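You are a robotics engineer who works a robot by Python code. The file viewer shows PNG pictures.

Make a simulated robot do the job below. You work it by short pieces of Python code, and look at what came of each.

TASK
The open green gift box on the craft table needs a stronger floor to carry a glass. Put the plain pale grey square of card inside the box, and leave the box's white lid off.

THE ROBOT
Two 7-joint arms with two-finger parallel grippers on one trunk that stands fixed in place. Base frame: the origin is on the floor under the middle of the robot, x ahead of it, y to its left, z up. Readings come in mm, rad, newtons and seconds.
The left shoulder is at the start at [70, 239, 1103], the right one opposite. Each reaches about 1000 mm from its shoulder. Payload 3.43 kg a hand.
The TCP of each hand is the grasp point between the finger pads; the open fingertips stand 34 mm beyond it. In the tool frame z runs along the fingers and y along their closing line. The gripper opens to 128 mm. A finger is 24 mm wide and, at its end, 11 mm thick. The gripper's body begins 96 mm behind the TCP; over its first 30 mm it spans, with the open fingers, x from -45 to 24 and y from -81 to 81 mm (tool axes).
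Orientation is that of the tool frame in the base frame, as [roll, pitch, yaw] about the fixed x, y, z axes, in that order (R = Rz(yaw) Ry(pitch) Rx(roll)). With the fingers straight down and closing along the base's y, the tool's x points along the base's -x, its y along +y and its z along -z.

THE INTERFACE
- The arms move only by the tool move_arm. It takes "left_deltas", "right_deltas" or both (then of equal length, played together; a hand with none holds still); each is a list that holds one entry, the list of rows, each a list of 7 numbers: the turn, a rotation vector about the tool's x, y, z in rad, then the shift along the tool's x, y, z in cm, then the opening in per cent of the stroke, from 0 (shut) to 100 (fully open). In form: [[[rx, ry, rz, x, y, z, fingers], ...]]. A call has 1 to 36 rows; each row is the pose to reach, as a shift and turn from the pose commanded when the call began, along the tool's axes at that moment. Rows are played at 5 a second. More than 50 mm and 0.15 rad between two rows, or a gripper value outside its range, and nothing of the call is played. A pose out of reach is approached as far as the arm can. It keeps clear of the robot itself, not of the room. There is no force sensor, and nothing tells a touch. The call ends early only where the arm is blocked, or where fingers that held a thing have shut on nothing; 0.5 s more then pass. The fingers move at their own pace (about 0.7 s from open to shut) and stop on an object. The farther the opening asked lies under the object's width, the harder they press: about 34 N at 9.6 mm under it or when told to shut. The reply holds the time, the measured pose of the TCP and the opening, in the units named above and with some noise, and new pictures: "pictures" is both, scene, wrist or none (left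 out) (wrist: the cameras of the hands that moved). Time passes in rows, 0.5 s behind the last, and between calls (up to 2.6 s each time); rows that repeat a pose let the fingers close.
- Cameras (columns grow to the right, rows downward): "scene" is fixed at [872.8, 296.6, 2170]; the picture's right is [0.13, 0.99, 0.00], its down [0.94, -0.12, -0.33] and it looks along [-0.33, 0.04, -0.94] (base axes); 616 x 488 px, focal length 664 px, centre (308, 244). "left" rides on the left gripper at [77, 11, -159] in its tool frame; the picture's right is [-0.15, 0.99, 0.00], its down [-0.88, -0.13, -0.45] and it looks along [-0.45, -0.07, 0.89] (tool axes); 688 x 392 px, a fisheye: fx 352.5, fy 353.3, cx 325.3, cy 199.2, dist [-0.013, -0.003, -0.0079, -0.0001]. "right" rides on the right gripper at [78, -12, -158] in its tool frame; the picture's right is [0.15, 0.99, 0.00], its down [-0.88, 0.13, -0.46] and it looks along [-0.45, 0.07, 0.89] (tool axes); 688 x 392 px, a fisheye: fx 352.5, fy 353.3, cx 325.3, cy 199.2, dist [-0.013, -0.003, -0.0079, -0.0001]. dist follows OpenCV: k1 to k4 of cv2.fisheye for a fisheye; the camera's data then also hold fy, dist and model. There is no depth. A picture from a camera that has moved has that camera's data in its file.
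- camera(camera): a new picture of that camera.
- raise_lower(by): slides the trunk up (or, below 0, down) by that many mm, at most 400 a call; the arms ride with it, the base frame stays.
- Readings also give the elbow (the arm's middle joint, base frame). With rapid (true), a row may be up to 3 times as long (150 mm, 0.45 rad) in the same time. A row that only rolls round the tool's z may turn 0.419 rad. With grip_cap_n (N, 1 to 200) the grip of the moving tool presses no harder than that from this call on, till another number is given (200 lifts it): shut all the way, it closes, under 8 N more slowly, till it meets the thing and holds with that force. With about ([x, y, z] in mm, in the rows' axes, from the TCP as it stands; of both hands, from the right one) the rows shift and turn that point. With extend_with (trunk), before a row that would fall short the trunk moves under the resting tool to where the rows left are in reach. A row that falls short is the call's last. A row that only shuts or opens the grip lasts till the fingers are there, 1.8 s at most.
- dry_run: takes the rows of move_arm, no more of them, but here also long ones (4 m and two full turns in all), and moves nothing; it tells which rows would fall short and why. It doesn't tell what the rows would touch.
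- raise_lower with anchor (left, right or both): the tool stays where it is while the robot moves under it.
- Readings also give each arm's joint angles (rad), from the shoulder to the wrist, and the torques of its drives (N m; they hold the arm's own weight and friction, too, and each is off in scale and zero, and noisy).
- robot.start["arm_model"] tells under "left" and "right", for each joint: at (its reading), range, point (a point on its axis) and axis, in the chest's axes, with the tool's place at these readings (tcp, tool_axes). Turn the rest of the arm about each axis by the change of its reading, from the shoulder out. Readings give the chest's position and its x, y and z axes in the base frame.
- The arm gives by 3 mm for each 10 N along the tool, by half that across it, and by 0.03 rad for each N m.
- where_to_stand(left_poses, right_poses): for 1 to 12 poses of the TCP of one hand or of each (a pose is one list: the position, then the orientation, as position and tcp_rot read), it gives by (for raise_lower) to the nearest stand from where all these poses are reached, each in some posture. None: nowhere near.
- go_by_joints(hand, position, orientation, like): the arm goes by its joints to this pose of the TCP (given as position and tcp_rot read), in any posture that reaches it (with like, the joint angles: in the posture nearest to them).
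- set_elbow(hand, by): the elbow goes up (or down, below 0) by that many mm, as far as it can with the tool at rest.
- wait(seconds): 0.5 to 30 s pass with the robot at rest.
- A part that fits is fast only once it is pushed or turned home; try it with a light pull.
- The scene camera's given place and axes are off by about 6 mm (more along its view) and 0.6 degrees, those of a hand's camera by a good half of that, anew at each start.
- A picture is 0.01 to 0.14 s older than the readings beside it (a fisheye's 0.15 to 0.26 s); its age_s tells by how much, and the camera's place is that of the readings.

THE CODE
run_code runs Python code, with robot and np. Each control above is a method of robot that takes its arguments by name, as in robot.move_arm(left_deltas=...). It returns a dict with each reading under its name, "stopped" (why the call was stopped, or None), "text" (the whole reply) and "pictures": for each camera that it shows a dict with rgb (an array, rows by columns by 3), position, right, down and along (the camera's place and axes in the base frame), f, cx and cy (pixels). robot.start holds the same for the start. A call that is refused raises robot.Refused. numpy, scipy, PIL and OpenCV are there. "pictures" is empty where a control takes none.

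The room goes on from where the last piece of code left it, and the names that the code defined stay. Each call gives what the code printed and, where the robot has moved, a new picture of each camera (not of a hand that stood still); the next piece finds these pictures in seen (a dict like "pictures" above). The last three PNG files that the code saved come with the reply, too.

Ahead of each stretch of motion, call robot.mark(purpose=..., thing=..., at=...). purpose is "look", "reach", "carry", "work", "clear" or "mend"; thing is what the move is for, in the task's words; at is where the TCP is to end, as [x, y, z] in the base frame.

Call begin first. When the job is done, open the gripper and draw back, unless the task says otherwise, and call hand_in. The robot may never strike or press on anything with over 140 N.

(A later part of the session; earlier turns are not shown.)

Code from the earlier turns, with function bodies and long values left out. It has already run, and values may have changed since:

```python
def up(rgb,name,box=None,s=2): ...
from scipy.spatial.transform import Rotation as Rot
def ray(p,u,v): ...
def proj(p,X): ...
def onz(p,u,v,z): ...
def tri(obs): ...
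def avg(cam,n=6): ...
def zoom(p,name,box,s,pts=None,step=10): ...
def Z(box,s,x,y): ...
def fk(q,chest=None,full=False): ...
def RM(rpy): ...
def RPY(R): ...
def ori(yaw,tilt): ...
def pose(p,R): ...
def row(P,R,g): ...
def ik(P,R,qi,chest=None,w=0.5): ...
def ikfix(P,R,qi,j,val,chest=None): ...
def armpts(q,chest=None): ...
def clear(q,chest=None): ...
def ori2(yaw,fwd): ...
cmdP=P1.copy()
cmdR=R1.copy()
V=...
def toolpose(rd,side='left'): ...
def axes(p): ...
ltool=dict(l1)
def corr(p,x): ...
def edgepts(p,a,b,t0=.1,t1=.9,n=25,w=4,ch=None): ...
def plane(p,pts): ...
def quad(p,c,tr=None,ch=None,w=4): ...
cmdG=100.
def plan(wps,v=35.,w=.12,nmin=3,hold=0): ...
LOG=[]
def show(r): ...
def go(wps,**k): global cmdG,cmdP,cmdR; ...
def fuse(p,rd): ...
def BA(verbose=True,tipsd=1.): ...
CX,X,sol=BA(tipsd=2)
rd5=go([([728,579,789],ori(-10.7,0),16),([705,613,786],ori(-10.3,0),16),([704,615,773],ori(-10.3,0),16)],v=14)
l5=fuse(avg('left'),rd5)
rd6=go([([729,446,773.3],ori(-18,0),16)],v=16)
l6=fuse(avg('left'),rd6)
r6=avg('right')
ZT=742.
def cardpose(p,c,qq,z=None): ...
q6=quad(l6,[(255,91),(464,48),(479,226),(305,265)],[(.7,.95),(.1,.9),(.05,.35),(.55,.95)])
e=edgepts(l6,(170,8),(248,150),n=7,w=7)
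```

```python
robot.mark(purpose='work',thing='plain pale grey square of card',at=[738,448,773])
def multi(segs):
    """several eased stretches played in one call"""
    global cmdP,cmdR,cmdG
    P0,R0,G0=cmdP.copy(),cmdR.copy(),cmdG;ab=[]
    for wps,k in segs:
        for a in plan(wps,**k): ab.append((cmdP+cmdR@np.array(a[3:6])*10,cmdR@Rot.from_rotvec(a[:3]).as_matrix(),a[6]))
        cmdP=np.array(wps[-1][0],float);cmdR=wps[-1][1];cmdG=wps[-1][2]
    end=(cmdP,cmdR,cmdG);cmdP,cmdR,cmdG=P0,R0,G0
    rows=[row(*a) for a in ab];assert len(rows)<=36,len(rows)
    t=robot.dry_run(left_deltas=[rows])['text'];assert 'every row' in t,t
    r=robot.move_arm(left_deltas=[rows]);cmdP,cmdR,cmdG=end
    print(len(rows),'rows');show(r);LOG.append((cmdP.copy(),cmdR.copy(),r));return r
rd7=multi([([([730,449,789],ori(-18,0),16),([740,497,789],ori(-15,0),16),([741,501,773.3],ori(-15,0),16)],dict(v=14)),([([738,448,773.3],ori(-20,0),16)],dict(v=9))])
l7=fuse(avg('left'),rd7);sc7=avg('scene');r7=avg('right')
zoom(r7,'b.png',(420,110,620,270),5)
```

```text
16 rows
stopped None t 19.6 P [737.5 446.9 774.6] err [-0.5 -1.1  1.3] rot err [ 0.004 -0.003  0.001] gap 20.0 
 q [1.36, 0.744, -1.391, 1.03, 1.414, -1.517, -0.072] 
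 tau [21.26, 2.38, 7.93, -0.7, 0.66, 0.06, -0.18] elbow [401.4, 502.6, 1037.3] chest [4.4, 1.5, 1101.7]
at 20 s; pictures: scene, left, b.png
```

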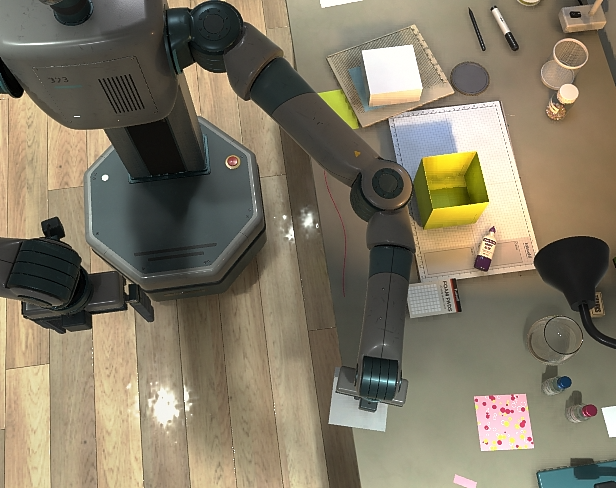

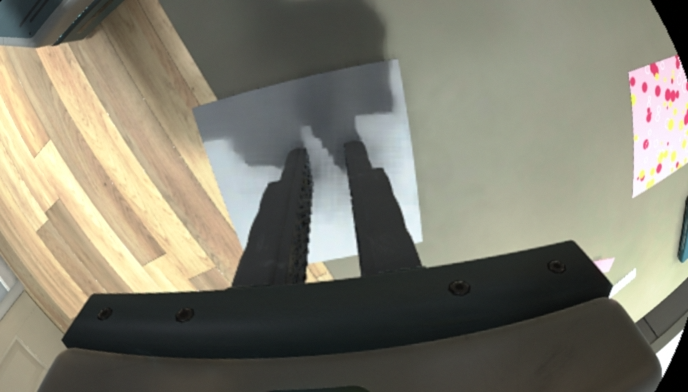

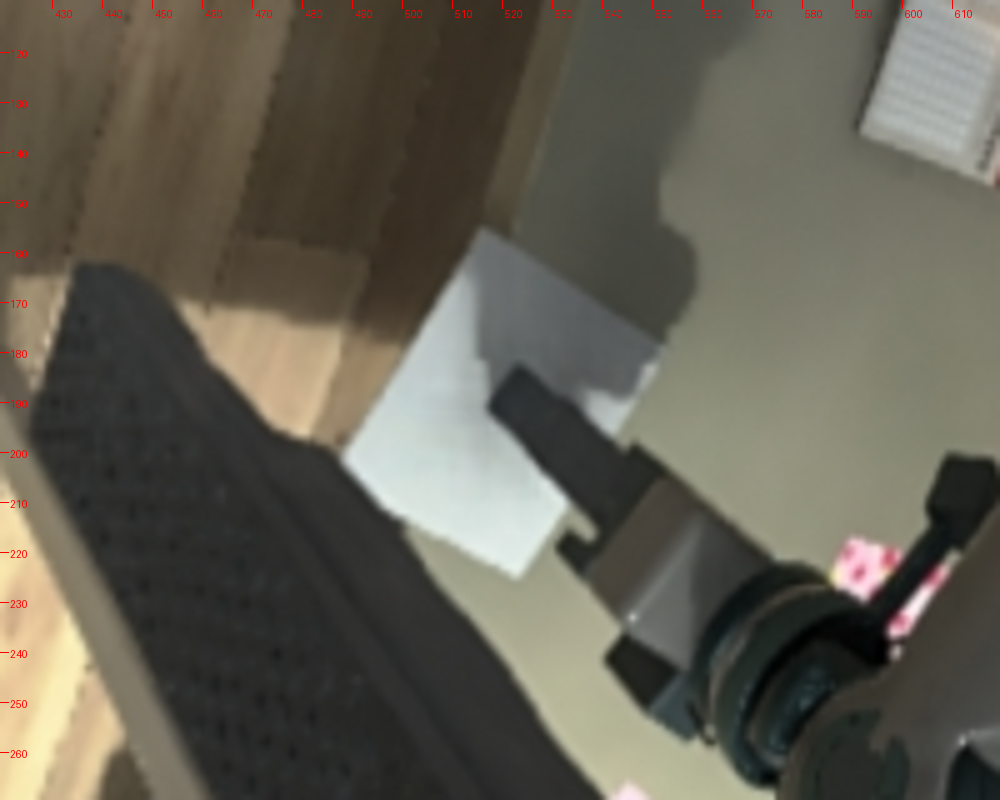

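```python
q7=quad(l7,[(192,107),(398,59),(423,241),(251,276)],[(.15,.95),(.4,.9),(.42,.64),(.3,.9)])
Q7=cardpose(l7,'l',q7)
e=edgepts(l7,(164,8),(210,90),n=7,w=7);print(np.array([onz(corr(l7,CX['l']),*q,ZT-.5)[:2] for q in e]).round(1).T)
zoom(l7,'a.png',(170,30,450,300),4,q7)
cc=Q7.mean(0);u=Q7[2]+Q7[3]-Q7[0]-Q7[1];v=Q7[1]+Q7[2]-Q7[0]-Q7[3]
yaw=(np.degrees(np.arctan2(u[1],u[0]))+np.degrees(np.arctan2(-v[0],v[1])))/2
vh=ori(yaw,90)[:,2]
Pg=cc-vh*(59-21+34);print(yaw,Pg,'tip corner',Pg+ori(yaw,90)@[12,0,34])
def sim(wps,q,chest=None,n=8,pr=True):
    P,R=cmdP,cmdR;q=np.array(q);off=fk(q,chest)[0]-P
    for P2,R2,g in wps:
        for s in np.linspace(0,1,n+1)[1:]:
            q,e=ik(P+(np.array(P2)-P)*s+off,R@Rot.from_rotvec(Rot.from_matrix(R.T@R2).as_rotvec()*s).as_matrix(),q,chest)
        P,R=np.array(P2,float),R2
        if pr: print(P,q.round(2),round(e,1),'elbow',fk(q,chest,True)[2][3].round(),clear(q,chest).round())
    return q
def tipP(tip,R): return np.array(tip)-34*R[:,2]
wp=[([738,447,790],ori(-20,0),16),(tipP([730,415,785],ori(yaw,20)),ori(yaw,20),22),(tipP([715,355,775],ori(yaw,60)),ori(yaw,60),28),(Pg-vh*45,ori(yaw,90),30)]
sim(wp+[(Pg,ori(yaw,90),30)],rd7['left_joint angles'])
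rows=plan(wp,v=25,w=.11);print(len(rows),robot.dry_run(left_deltas=[rows])['text'])
```

```text
[[670.216 701.614 815.586 784.015]
 [394.902 508.354 476.953 363.089]] sides [118.162 117.717 118.219 118.159] centre [742.857 435.825 742.   ] yaw -15.511048632684787 -15.48347030170083
[[617.1 624.9 632.5 640.1 647.6 654.9 662.2]
 [411.1 410.9 411.  411.1 411.1 411.1 411. ]]
-15.497259467192809 [723.62  366.442 742.   ] tip corner [721.14  402.412 742.   ]
[738. 447. 790.] [ 1.38  0.75 -1.39  1.03  1.42 -1.55 -0.07] 0.0 elbow [ 402.  507. 1047.] [184. 149. 284.]
[726.893 403.794 816.95 ] [ 1.44  0.72 -1.5   1.35  1.15 -1.66  0.35] 0.0 elbow [ 411.  498. 1062.] [214. 168. 175.]
[707.133 326.626 792.   ] [ 1.44  0.42 -1.88  1.45  0.77 -1.98  0.78] 0.0 elbow [ 469.  387. 1043.] [288. 245. 133.]
[711.596 323.078 742.   ] [ 1.39  0.09 -2.46  1.09  0.86 -1.98  0.99] 0.0 elbow [ 487.  256. 1002.] [414. 347. 131.]
[723.62  366.442 742.   ] [ 1.4   0.14 -2.49  1.07  0.83 -1.91  0.97] 0.0 elbow [ 486.  281. 1005.] [391. 325. 149.]
19 every row is in reach
at 20 s; pictures: scene, a.png
```

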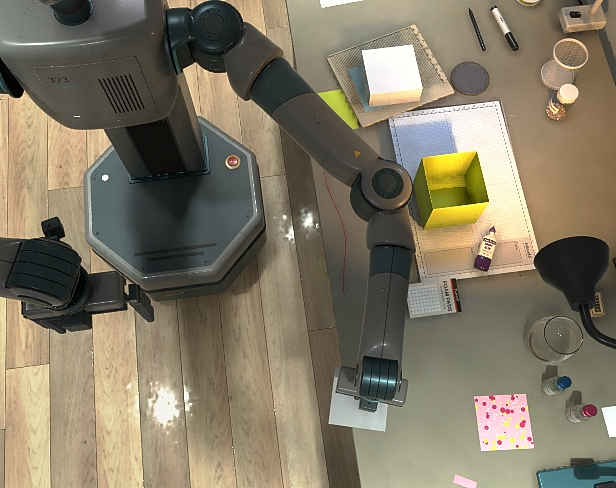

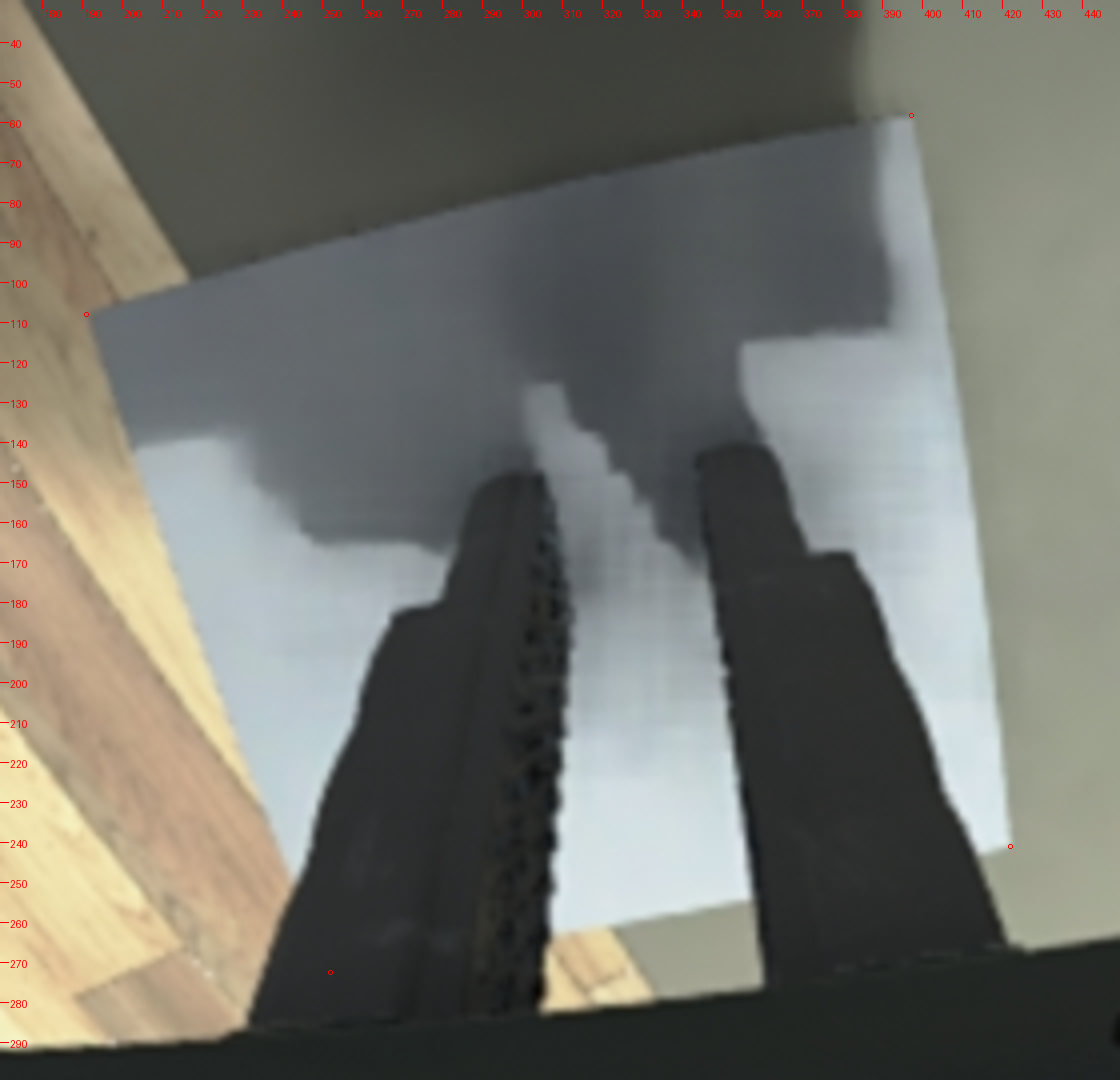

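```python
for dz in [200,280]:
    print(robot.dry_run(left_deltas=[[row(p,R,20) for p,R,g in wp+[(Pg,ori(yaw,90),30)]+[(np.array(p)-[0,0,dz],R,0) for p,R in V['d']]]])['text'][:200])
robot.mark(purpose='reach',thing='plain pale grey square of card',at=[float(x) for x in Pg.round()])
rd8=go(wp,v=25,w=.11)
l8=fuse(avg('left'),rd8);sc8=avg('scene');r8=avg('right')
zoom(r8,'b.png',(330,60,620,270),4)
zoom(l8,'a.png',(240,20,420,280),4)
```

```text
every row is in reach
every row is in reach
19 rows
stopped None t 24.7 P [711.8 322.4 742.9] err [ 0.204 -0.678  0.9  ] rot err [ 0.003  0.001 -0.   ] gap 38.7 
 q [1.347, 0.122, -2.358, 1.075, 0.745, -2.021, 0.941] 
 tau [26.38, 1.38, 5.18, -3.33, -0.3, -1.28, -0.15] elbow [482.6, 267.6, 987.7] chest [5.2, -0.2, 1104.1]
at 25 s; pictures: scene, left, b.png, a.png
```

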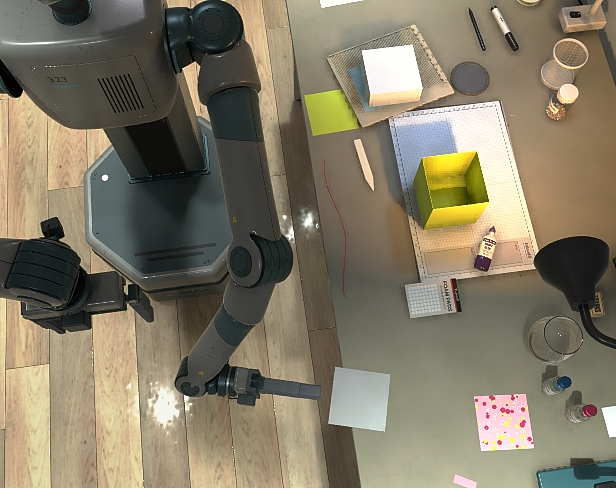

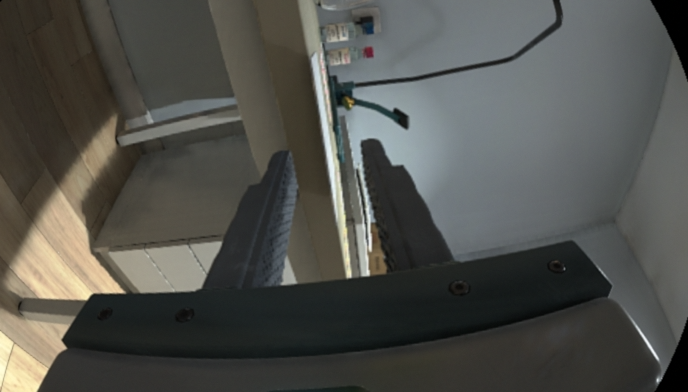

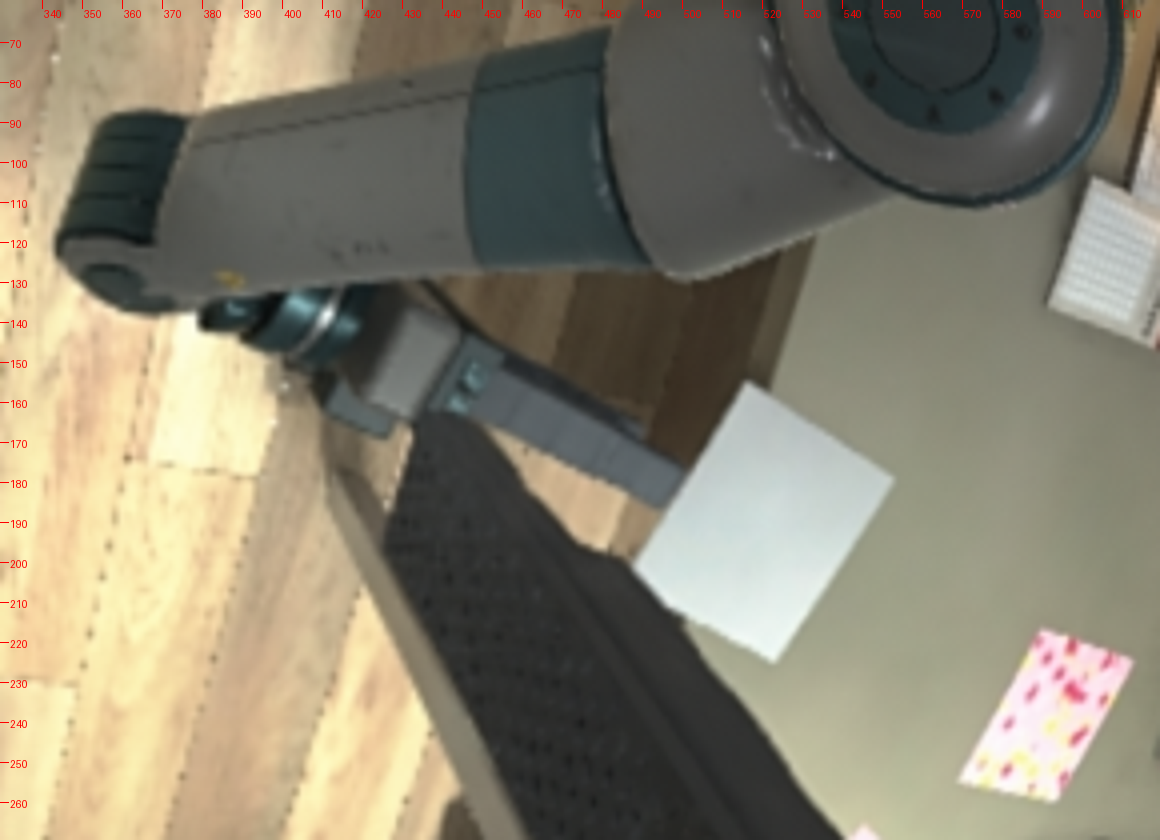

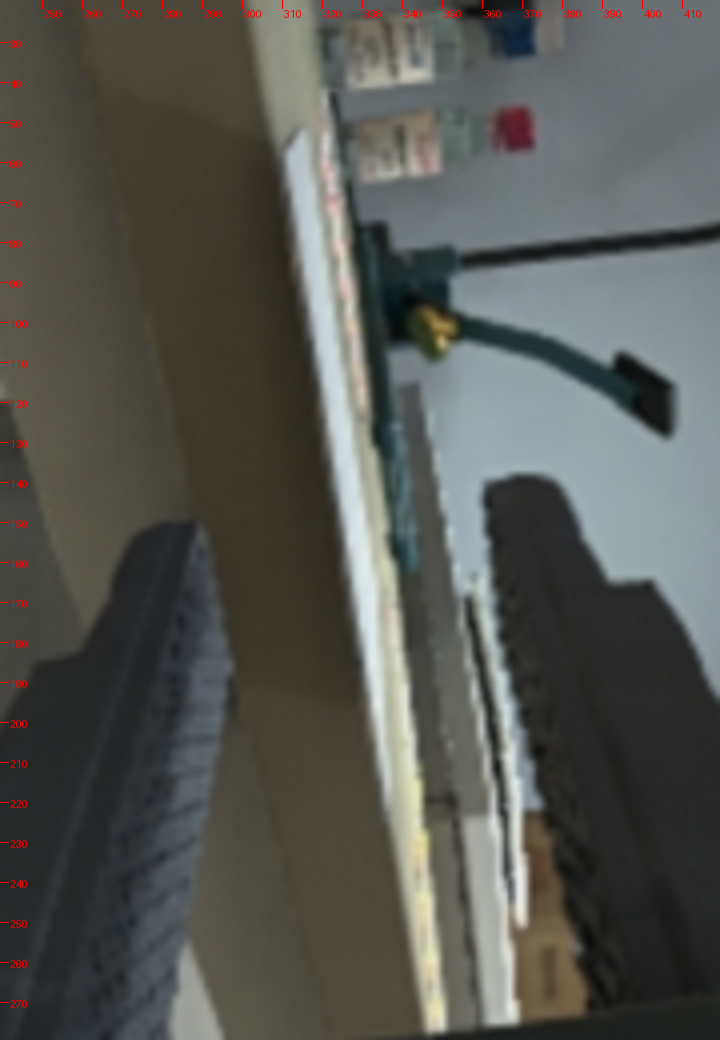

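```python
print(proj(corr(l8,CX['l']),Q7))
qs8=quad(sc8,proj(corr(sc8,CX['s']),Q7));Qs8=cardpose(sc8,'s',qs8)
pp=proj(corr(l8,CX['l']),Q7)
e=edgepts(l8,(310,57),(337,222),n=9,w=3)
for uv in e:
    o,d=ray(corr(l8,CX['l']),*uv);t=((Q7[0]-o)@vh)/(d@vh);Xp=o+d*t;print(uv,Xp,l8['R'].T@(Xp-l8['P']))
LT=corr(ltool,CX['l'])
zoom(l8,'a.png',(270,40,390,240),5,np.r_[pp,proj(LT,[[11.5,19.9,32.5],[11.5,-19.9,32.5],[-11.5,-19.9,32.5]])])
zoom(sc8,'b.png',(290,355,400,440),8,proj(corr(sc8,CX['s']),[l8['P']+l8['R']@[s*12,27,33] for s in (1,-1)]))
```

```text
[[311.242  56.936]
 [315.726  48.931]
 [333.38  166.022]
 [337.348 226.844]]
[[670.561 702.588 816.833 785.237]
 [393.679 508.393 476.42  361.807]] sides [119.024 119.101 118.634 118.889] centre [743.805 435.075 742.   ] yaw -15.583604953354802 -15.50581235494103
[312.643  72.981] [679.791 392.247 741.33 ] [49.403 -2.117 58.601]
[315.284  89.287] [689.711 389.496 741.376] [39.108 -2.04  58.601]
[318.162 105.806] [699.912 386.668 741.554] [28.523 -1.83  58.602]
[320.776 122.545] [710.41  383.757 741.56 ] [17.629 -1.792 58.602]
[323.258 139.399] [721.218 380.76  741.479] [ 6.413 -1.839 58.602]
[325.974 156.227] [732.345 377.675 741.555] [-5.133 -1.728 58.602]
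[328.734 172.975] [743.806 374.497 741.679] [-17.026  -1.569  58.602]
[331.059 189.64 ] [755.626 371.22  741.534] [-29.293  -1.678  58.602]
[333.381 206.074] [767.815 367.84  741.411] [-41.941  -1.763  58.602]
at 25 s; pictures: a.png, b.png
```

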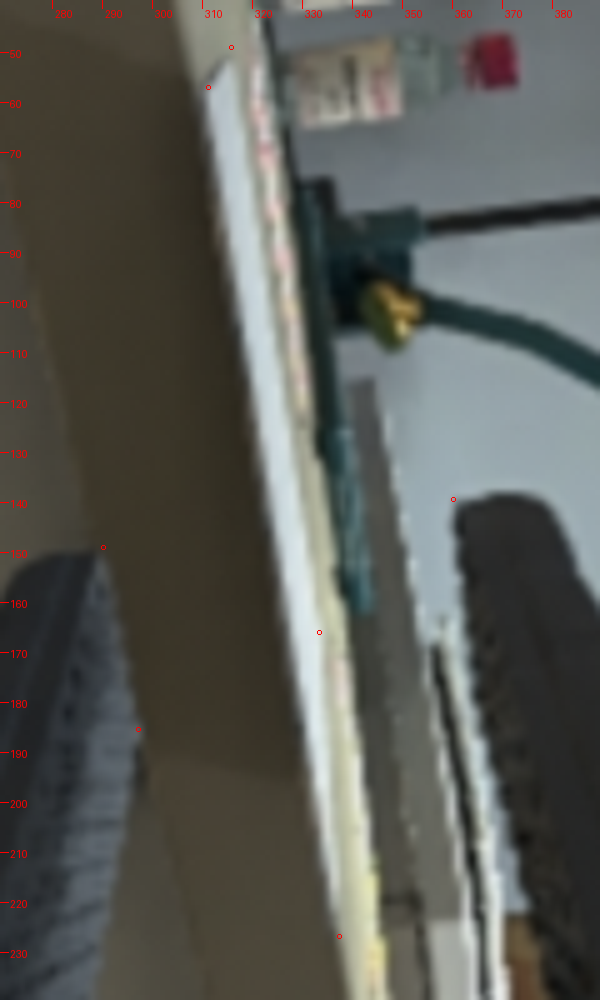

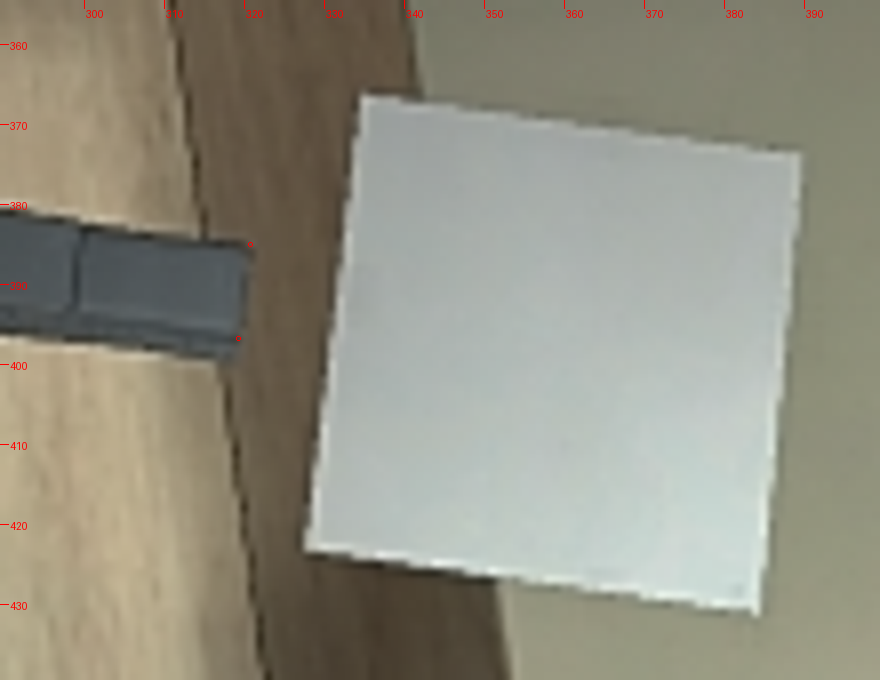

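```python
Pg2=Pg+vh*1+[0,0,-1]
robot.mark(purpose='reach',thing='plain pale grey square of card',at=[float(x) for x in Pg2.round()])
rows=plan([(Pg2,ori(yaw,90),14)],v=12)+[row(Pg2,ori(yaw,90),0)]
rd9=robot.move_arm(left_deltas=[rows]);cmdP=Pg2.copy();cmdG=0;show(rd9)
l9=fuse(avg('left'),rd9);sc9=avg('scene');r9=avg('right')
zoom(l9,'a.png',(240,20,420,290),4)
zoom(sc9,'b.png',(290,355,400,440),8)
```

```text
stopped None t 26.4 P [723.2 368.6 740.1] err [-0.687  1.194 -0.9  ] rot err [ 0.003 -0.003  0.002] gap 0.3 
 q [1.344, 0.183, -2.367, 1.051, 0.7, -1.955, 0.923] 
 tau [25.39, 2.11, 4.84, -3.39, 0.03, -0.86, -0.17] elbow [479.0, 293.0, 986.8] chest [5.0, -0.3, 1104.2]
at 26 s; pictures: scene, left, a.png, b.png
```

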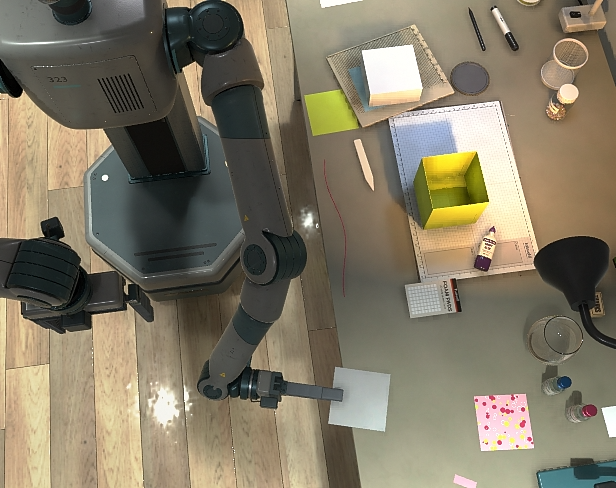

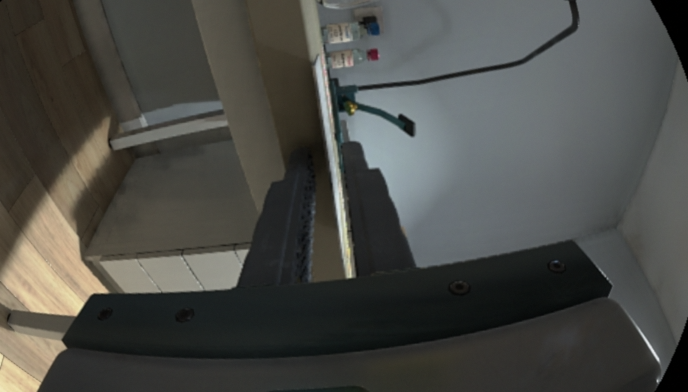

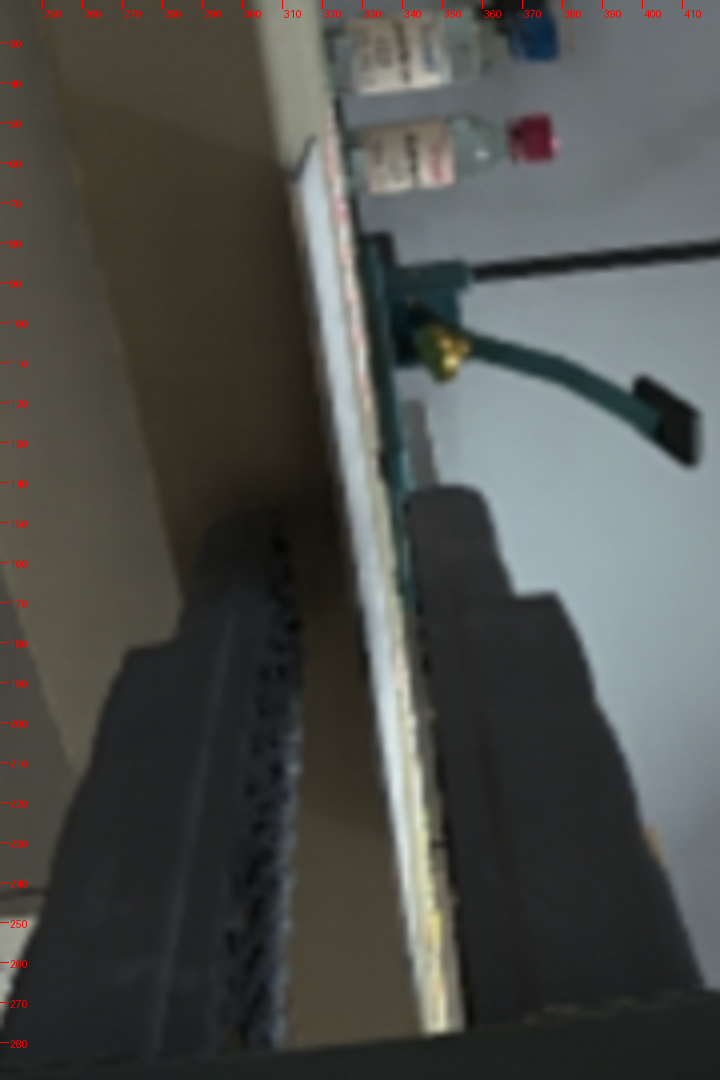

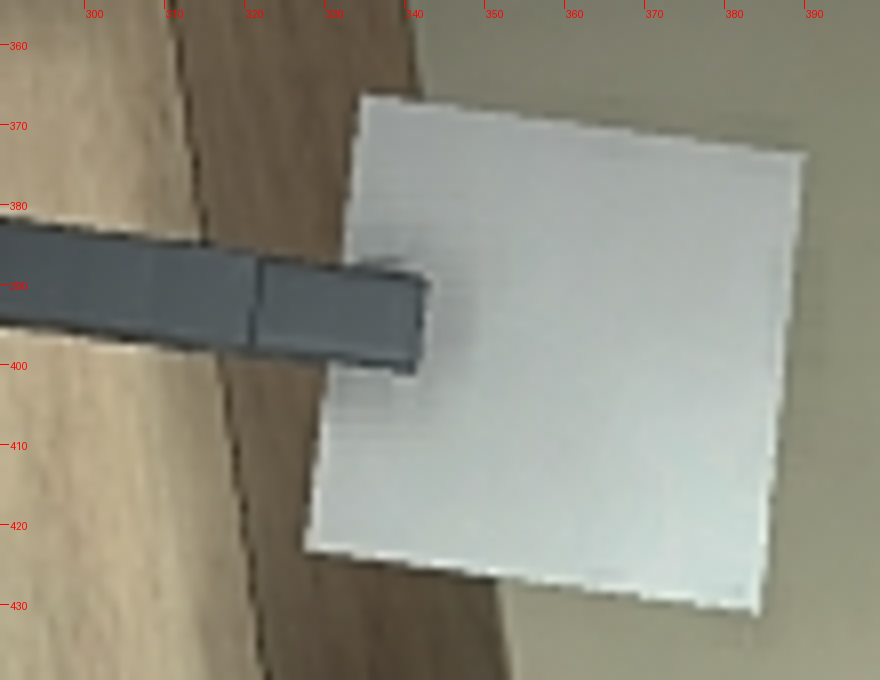

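```python
LB=130.
def B(b,yw,tl,g=0): 
    R=ori(yw,tl);return (np.array(b,float)-LB*R[:,2],R,g)
ins=[B([330,705,900],-22,5),B([330,708,830],-22,5),B([330,730,785],0,15),B([330,757,752],0,32),B([330,757-80,752+128],0,32)]
for dz in [0,100,150,200,250]:
    pre=[(Pg2+[0,0,50],ori(yaw,90),0)] if dz==0 else []
    route=[([600,420,960],ori(-17,55),0),([430,550,1040],ori(-20,22),0)]+ins
    ww=pre+[(np.array(p)-[0,0,dz],R,g) for p,R,g in route]
    print(dz,robot.dry_run(left_deltas=[[row(*a) for a in ww]])['text'][:200])
    if dz in (0,200): sim(ww,rd9['left_joint angles'],n=5)
```

```text
0 left hand would fall short: row 4, 5, 6, 7 (row 4: joint 1, 6 at its end (1 is at the shoulder); short by 129.0 mm and 0.227 rad; another posture of the arm reaches the last pose; with extend_with the
[723.887 367.406 791.   ] [ 1.48  0.2  -2.43  1.2   0.8  -1.98  0.95] 0.0 elbow [ 490.  304. 1039.] [357. 318. 150.]
[600. 420. 960.] [ 2.01  0.73 -2.2   2.02  1.14 -1.91  0.88] 0.0 elbow [ 383.  506. 1230.] [209. 282.  73.]
[ 430.  550. 1040.] [ 2.42  1.44 -2.01  2.15  1.5  -1.97  0.26] 0.0 elbow [ 136.  661. 1159.] [136. 154. 304.]
[ 325.756  694.495 1029.505] [ 1.53  1.78 -1.08  1.82  1.61 -1.98 -0.35] 0.0 elbow [   8.  665. 1121.] [141. 105. 507.]
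[325.756 697.495 959.505] [ 1.49  1.85 -1.25  1.87  1.58 -1.76 -0.36] 0.0 elbow [ -16.  661. 1121.] [141.  35. 510.]
[330.    696.354 910.57 ] [ 1.43  1.84 -1.36  2.    1.38 -1.66  0.15] 0.0 elbow [ -12.  662. 1122.] [163. -16. 478.]
[330.    688.11  862.246] [ 1.33  1.8  -1.5   2.2   1.01 -1.64  0.43] 0.0 elbow [   7.  665. 1122.] [191. -16. 435.]
[330.    608.11  990.246] [ 0.91  1.75 -0.69  2.35  1.34 -1.98  0.54] 0.0 elbow [  42.  666. 1157.] [202.  66. 359.]
100 every row is in reach
150 every row is in reach
200 every row is in reach
[600. 420. 760.] [ 1.57  0.69 -2.17  1.87  0.85 -1.82  1.04] 0.0 elbow [ 418.  491. 1085.] [211. 192. 198.]
[430. 550. 840.] [ 1.9   1.52 -2.05  2.24  1.14 -1.59  0.4 ] 0.0 elbow [ 124.  666. 1106.] [189.  47. 323.]
[325.756 694.495 829.505] [ 1.95  1.89 -1.92  1.91  1.38 -1.59 -0.35] 0.0 elbow [ -24.  657. 1054.] [177. -16. 524.]
[325.756 697.495 759.505] [ 1.92  1.87 -2.1   1.86  1.33 -1.39 -0.34] 0.0 elbow [ -19.  658. 1054.] [202. -38. 548.]
[330.    696.354 710.57 ] [ 1.9   1.79 -2.29  1.92  1.09 -1.29  0.27] 0.0 elbow [  10.  664. 1061.] [233. -45. 527.]
[330.    688.11  662.246] [ 1.78  1.59 -2.52  1.99  0.71 -1.26  0.77] 0.0 elbow [  86.  669. 1080.] [303. -38. 493.]
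[330.    608.11  790.246] [ 1.93  1.69 -2.28  2.33  0.87 -1.72  0.71] 0.0 elbow [  54.  669. 1075.] [256. -16. 376.]
250 every row is in reach
at 26 s; pictures: scene
```

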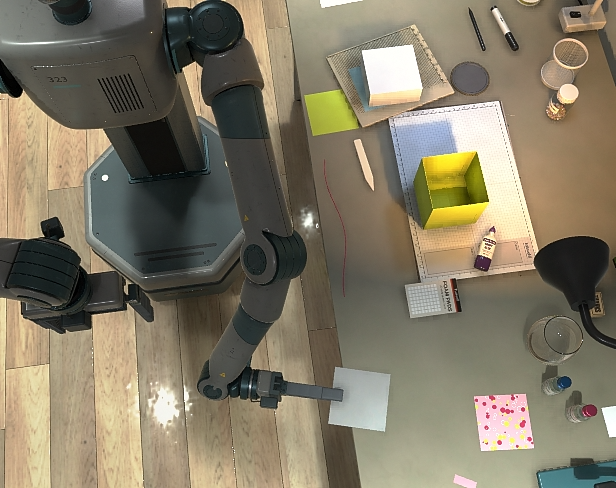

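```python
robot.mark(purpose='carry',thing='plain pale grey square of card',at=[326,695,1035])
rd10=robot.raise_lower(by=180)
cmdP=cmdP+[0,0,180];show(rd10)
l10=fuse(avg('left'),rd10);sc10=avg('scene');r10=avg('right')
zoom(l10,'a.png',(240,20,420,290),4)
zoom(sc10,'b.png',(290,340,410,440),8)
up(l10['rgb'],'c.png',None,2)
```

```text
stopped None t 29.3 P [723.8 367.7 918.9] err [-0.087  0.294 -2.1  ] rot err [-0.    -0.001 -0.001] gap 0.4 
 q [1.353, 0.178, -2.384, 1.059, 0.723, -1.95, 0.935] 
 tau [26.77, 2.26, 4.9, -3.69, -0.34, -1.48, -0.21] elbow [479.6, 292.9, 1166.7] chest [6.5, 0.8, 1282.2]
at 29 s; pictures: scene, right, left, a.png, b.png, c.png
```

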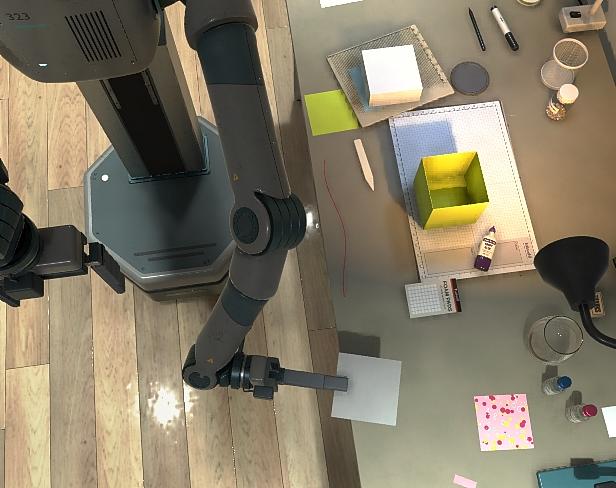

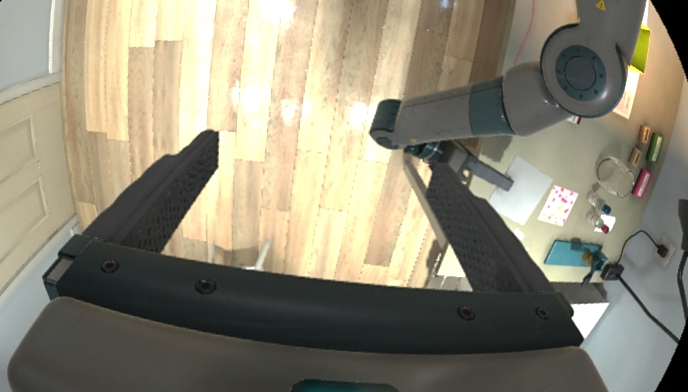

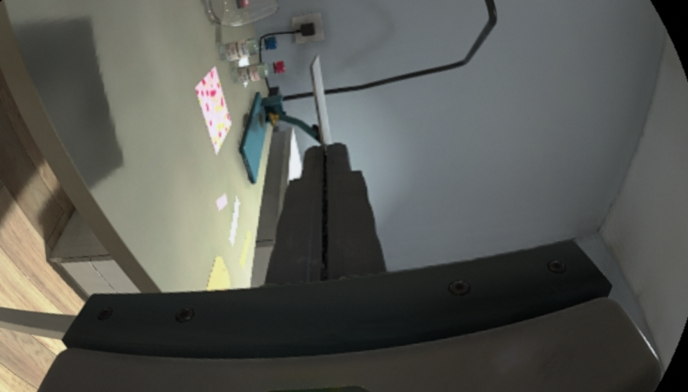

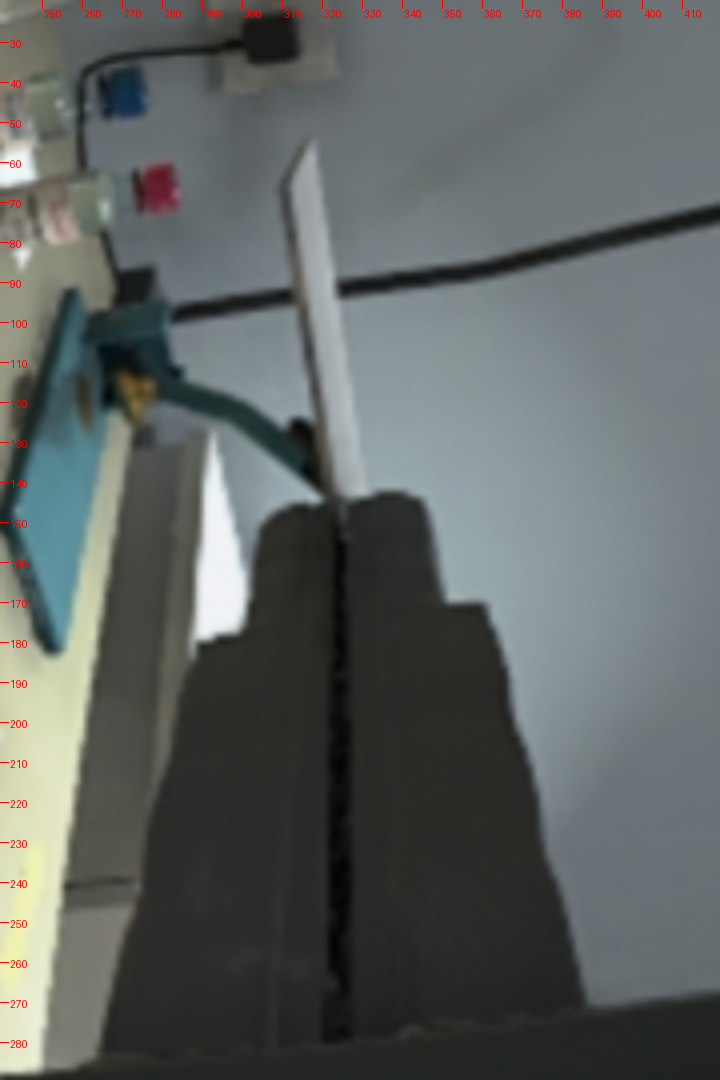

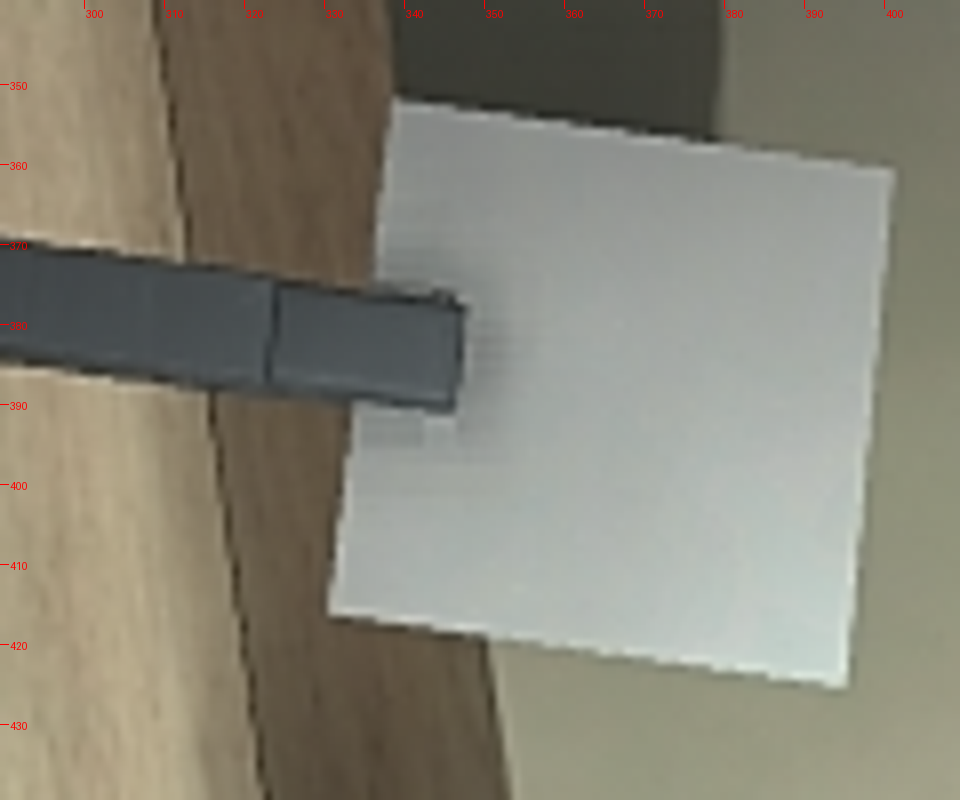

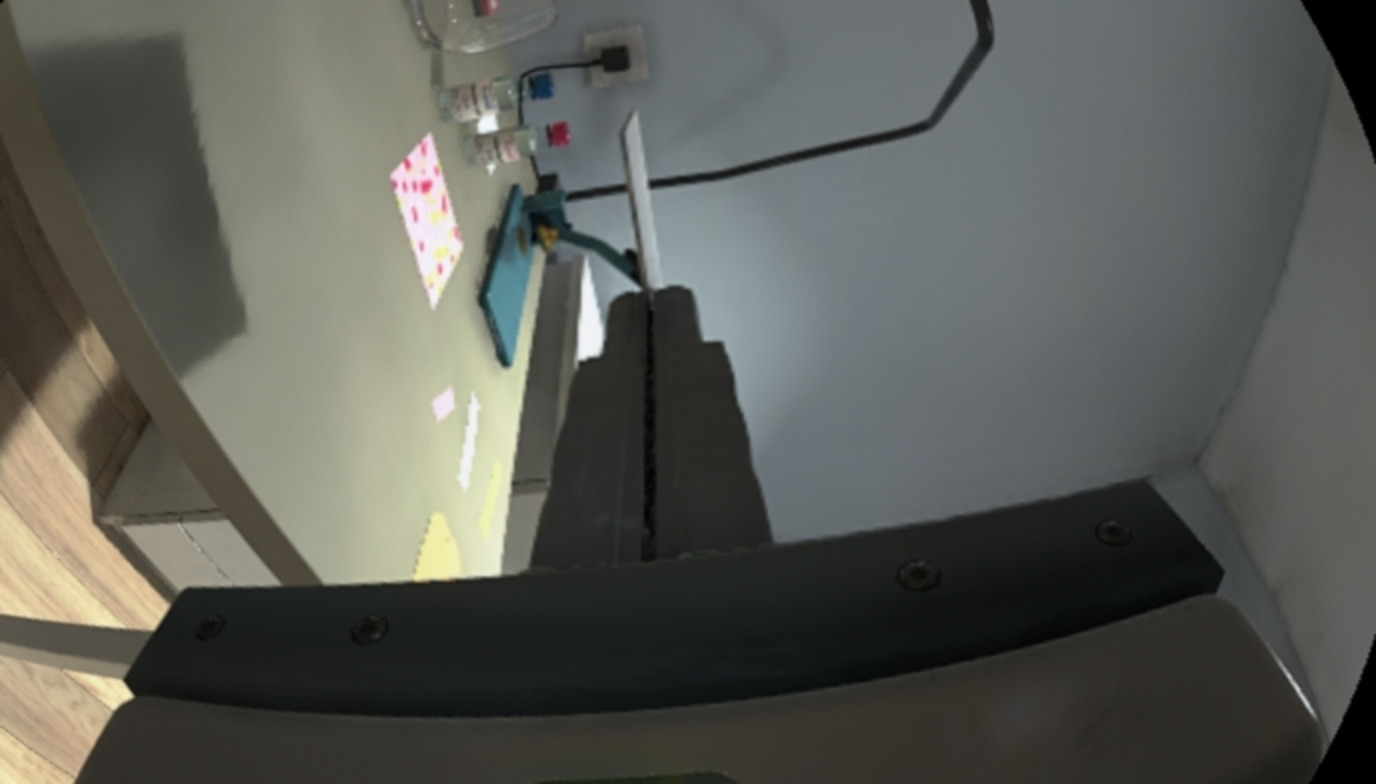

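```python
qs10=quad(sc10,[(338.5,351),(401.3,360.5),(395.3,425.5),(330.3,416.3)])
Q=cardpose(sc10,'s',qs10,z=l10['P'][2]+.5);print((Q-l10['P'])@l10['R'])
print((Q7-l9['P'])@l9['R'])
for uv,z in [((311.3,65.5),11),((317.3,53.7),129.3)]:
    print(onz(LT,*uv,z))
route=[([600,415,990],ori(-17,58),0),([430,560,1045],ori(-20,24),0),B([330,703,903],-22,6)]
chest=np.array(rd10['chest position'])
sim(route,rd10['left_joint angles'],chest,n=5)
robot.mark(purpose='carry',thing='plain pale grey square of card',at=[float(x) for x in route[-1][0].round()])
rd11=go(route,v=30,w=.1)
l11=fuse(avg('left'),rd11);sc11=avg('scene');r11=avg('right')
zoom(l11,'a.png',(190,0,460,240),4)
zoom(sc11,'b.png',(380,90,540,250),6)
```

```text
[[669.82  702.267 816.543 784.463]
 [393.117 507.625 475.232 360.834]] sides [119.101 119.016 118.779 118.811] centre [743.273 434.202 919.559] yaw -15.776363111581064 -15.742829744334657
[[ 58.572   0.563   9.717]
 [ 57.981   0.665 128.731]
 [-60.797   0.553 128.13 ]
 [-60.528   0.451   9.319]]
[[ 58.313   1.794  11.359]
 [ 58.162   1.28  129.075]
 [-60.057   1.08  129.058]
 [-59.848   1.595  10.9  ]]
[58.04   0.132 11.   ]
[ 57.119   0.403 129.3  ]
[600. 415. 990.] [ 1.66  0.68 -2.18  1.93  0.9  -1.9   1.04] 0.0 elbow [ 424.  486. 1295.] [210. 294.  57.]
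[ 430.  560. 1045.] [ 1.99  1.53 -2.06  2.25  1.14 -1.65  0.37] 0.0 elbow [ 121.  665. 1287.] [128. 150. 307.]
[ 324.91   690.401 1032.288] [ 2.04  1.9  -1.91  1.94  1.37 -1.68 -0.34] 0.0 elbow [ -22.  653. 1223.] [142. 106. 498.]
24 rows
stopped None t 34.7 P [ 325.8  692.2 1031.4] err [ 0.89   1.799 -0.888] rot err [0.002 0.003 0.003] gap 0.4 
 q [2.065, 1.899, -1.937, 1.946, 1.358, -1.691, -0.328] 
 tau [2.14, -13.1, 11.61, -1.44, 0.21, 0.02, -0.22] elbow [-19.5, 654.9, 1219.9] chest [2.5, 3.6, 1283.3]
at 35 s; pictures: scene, left, a.png, b.png
```

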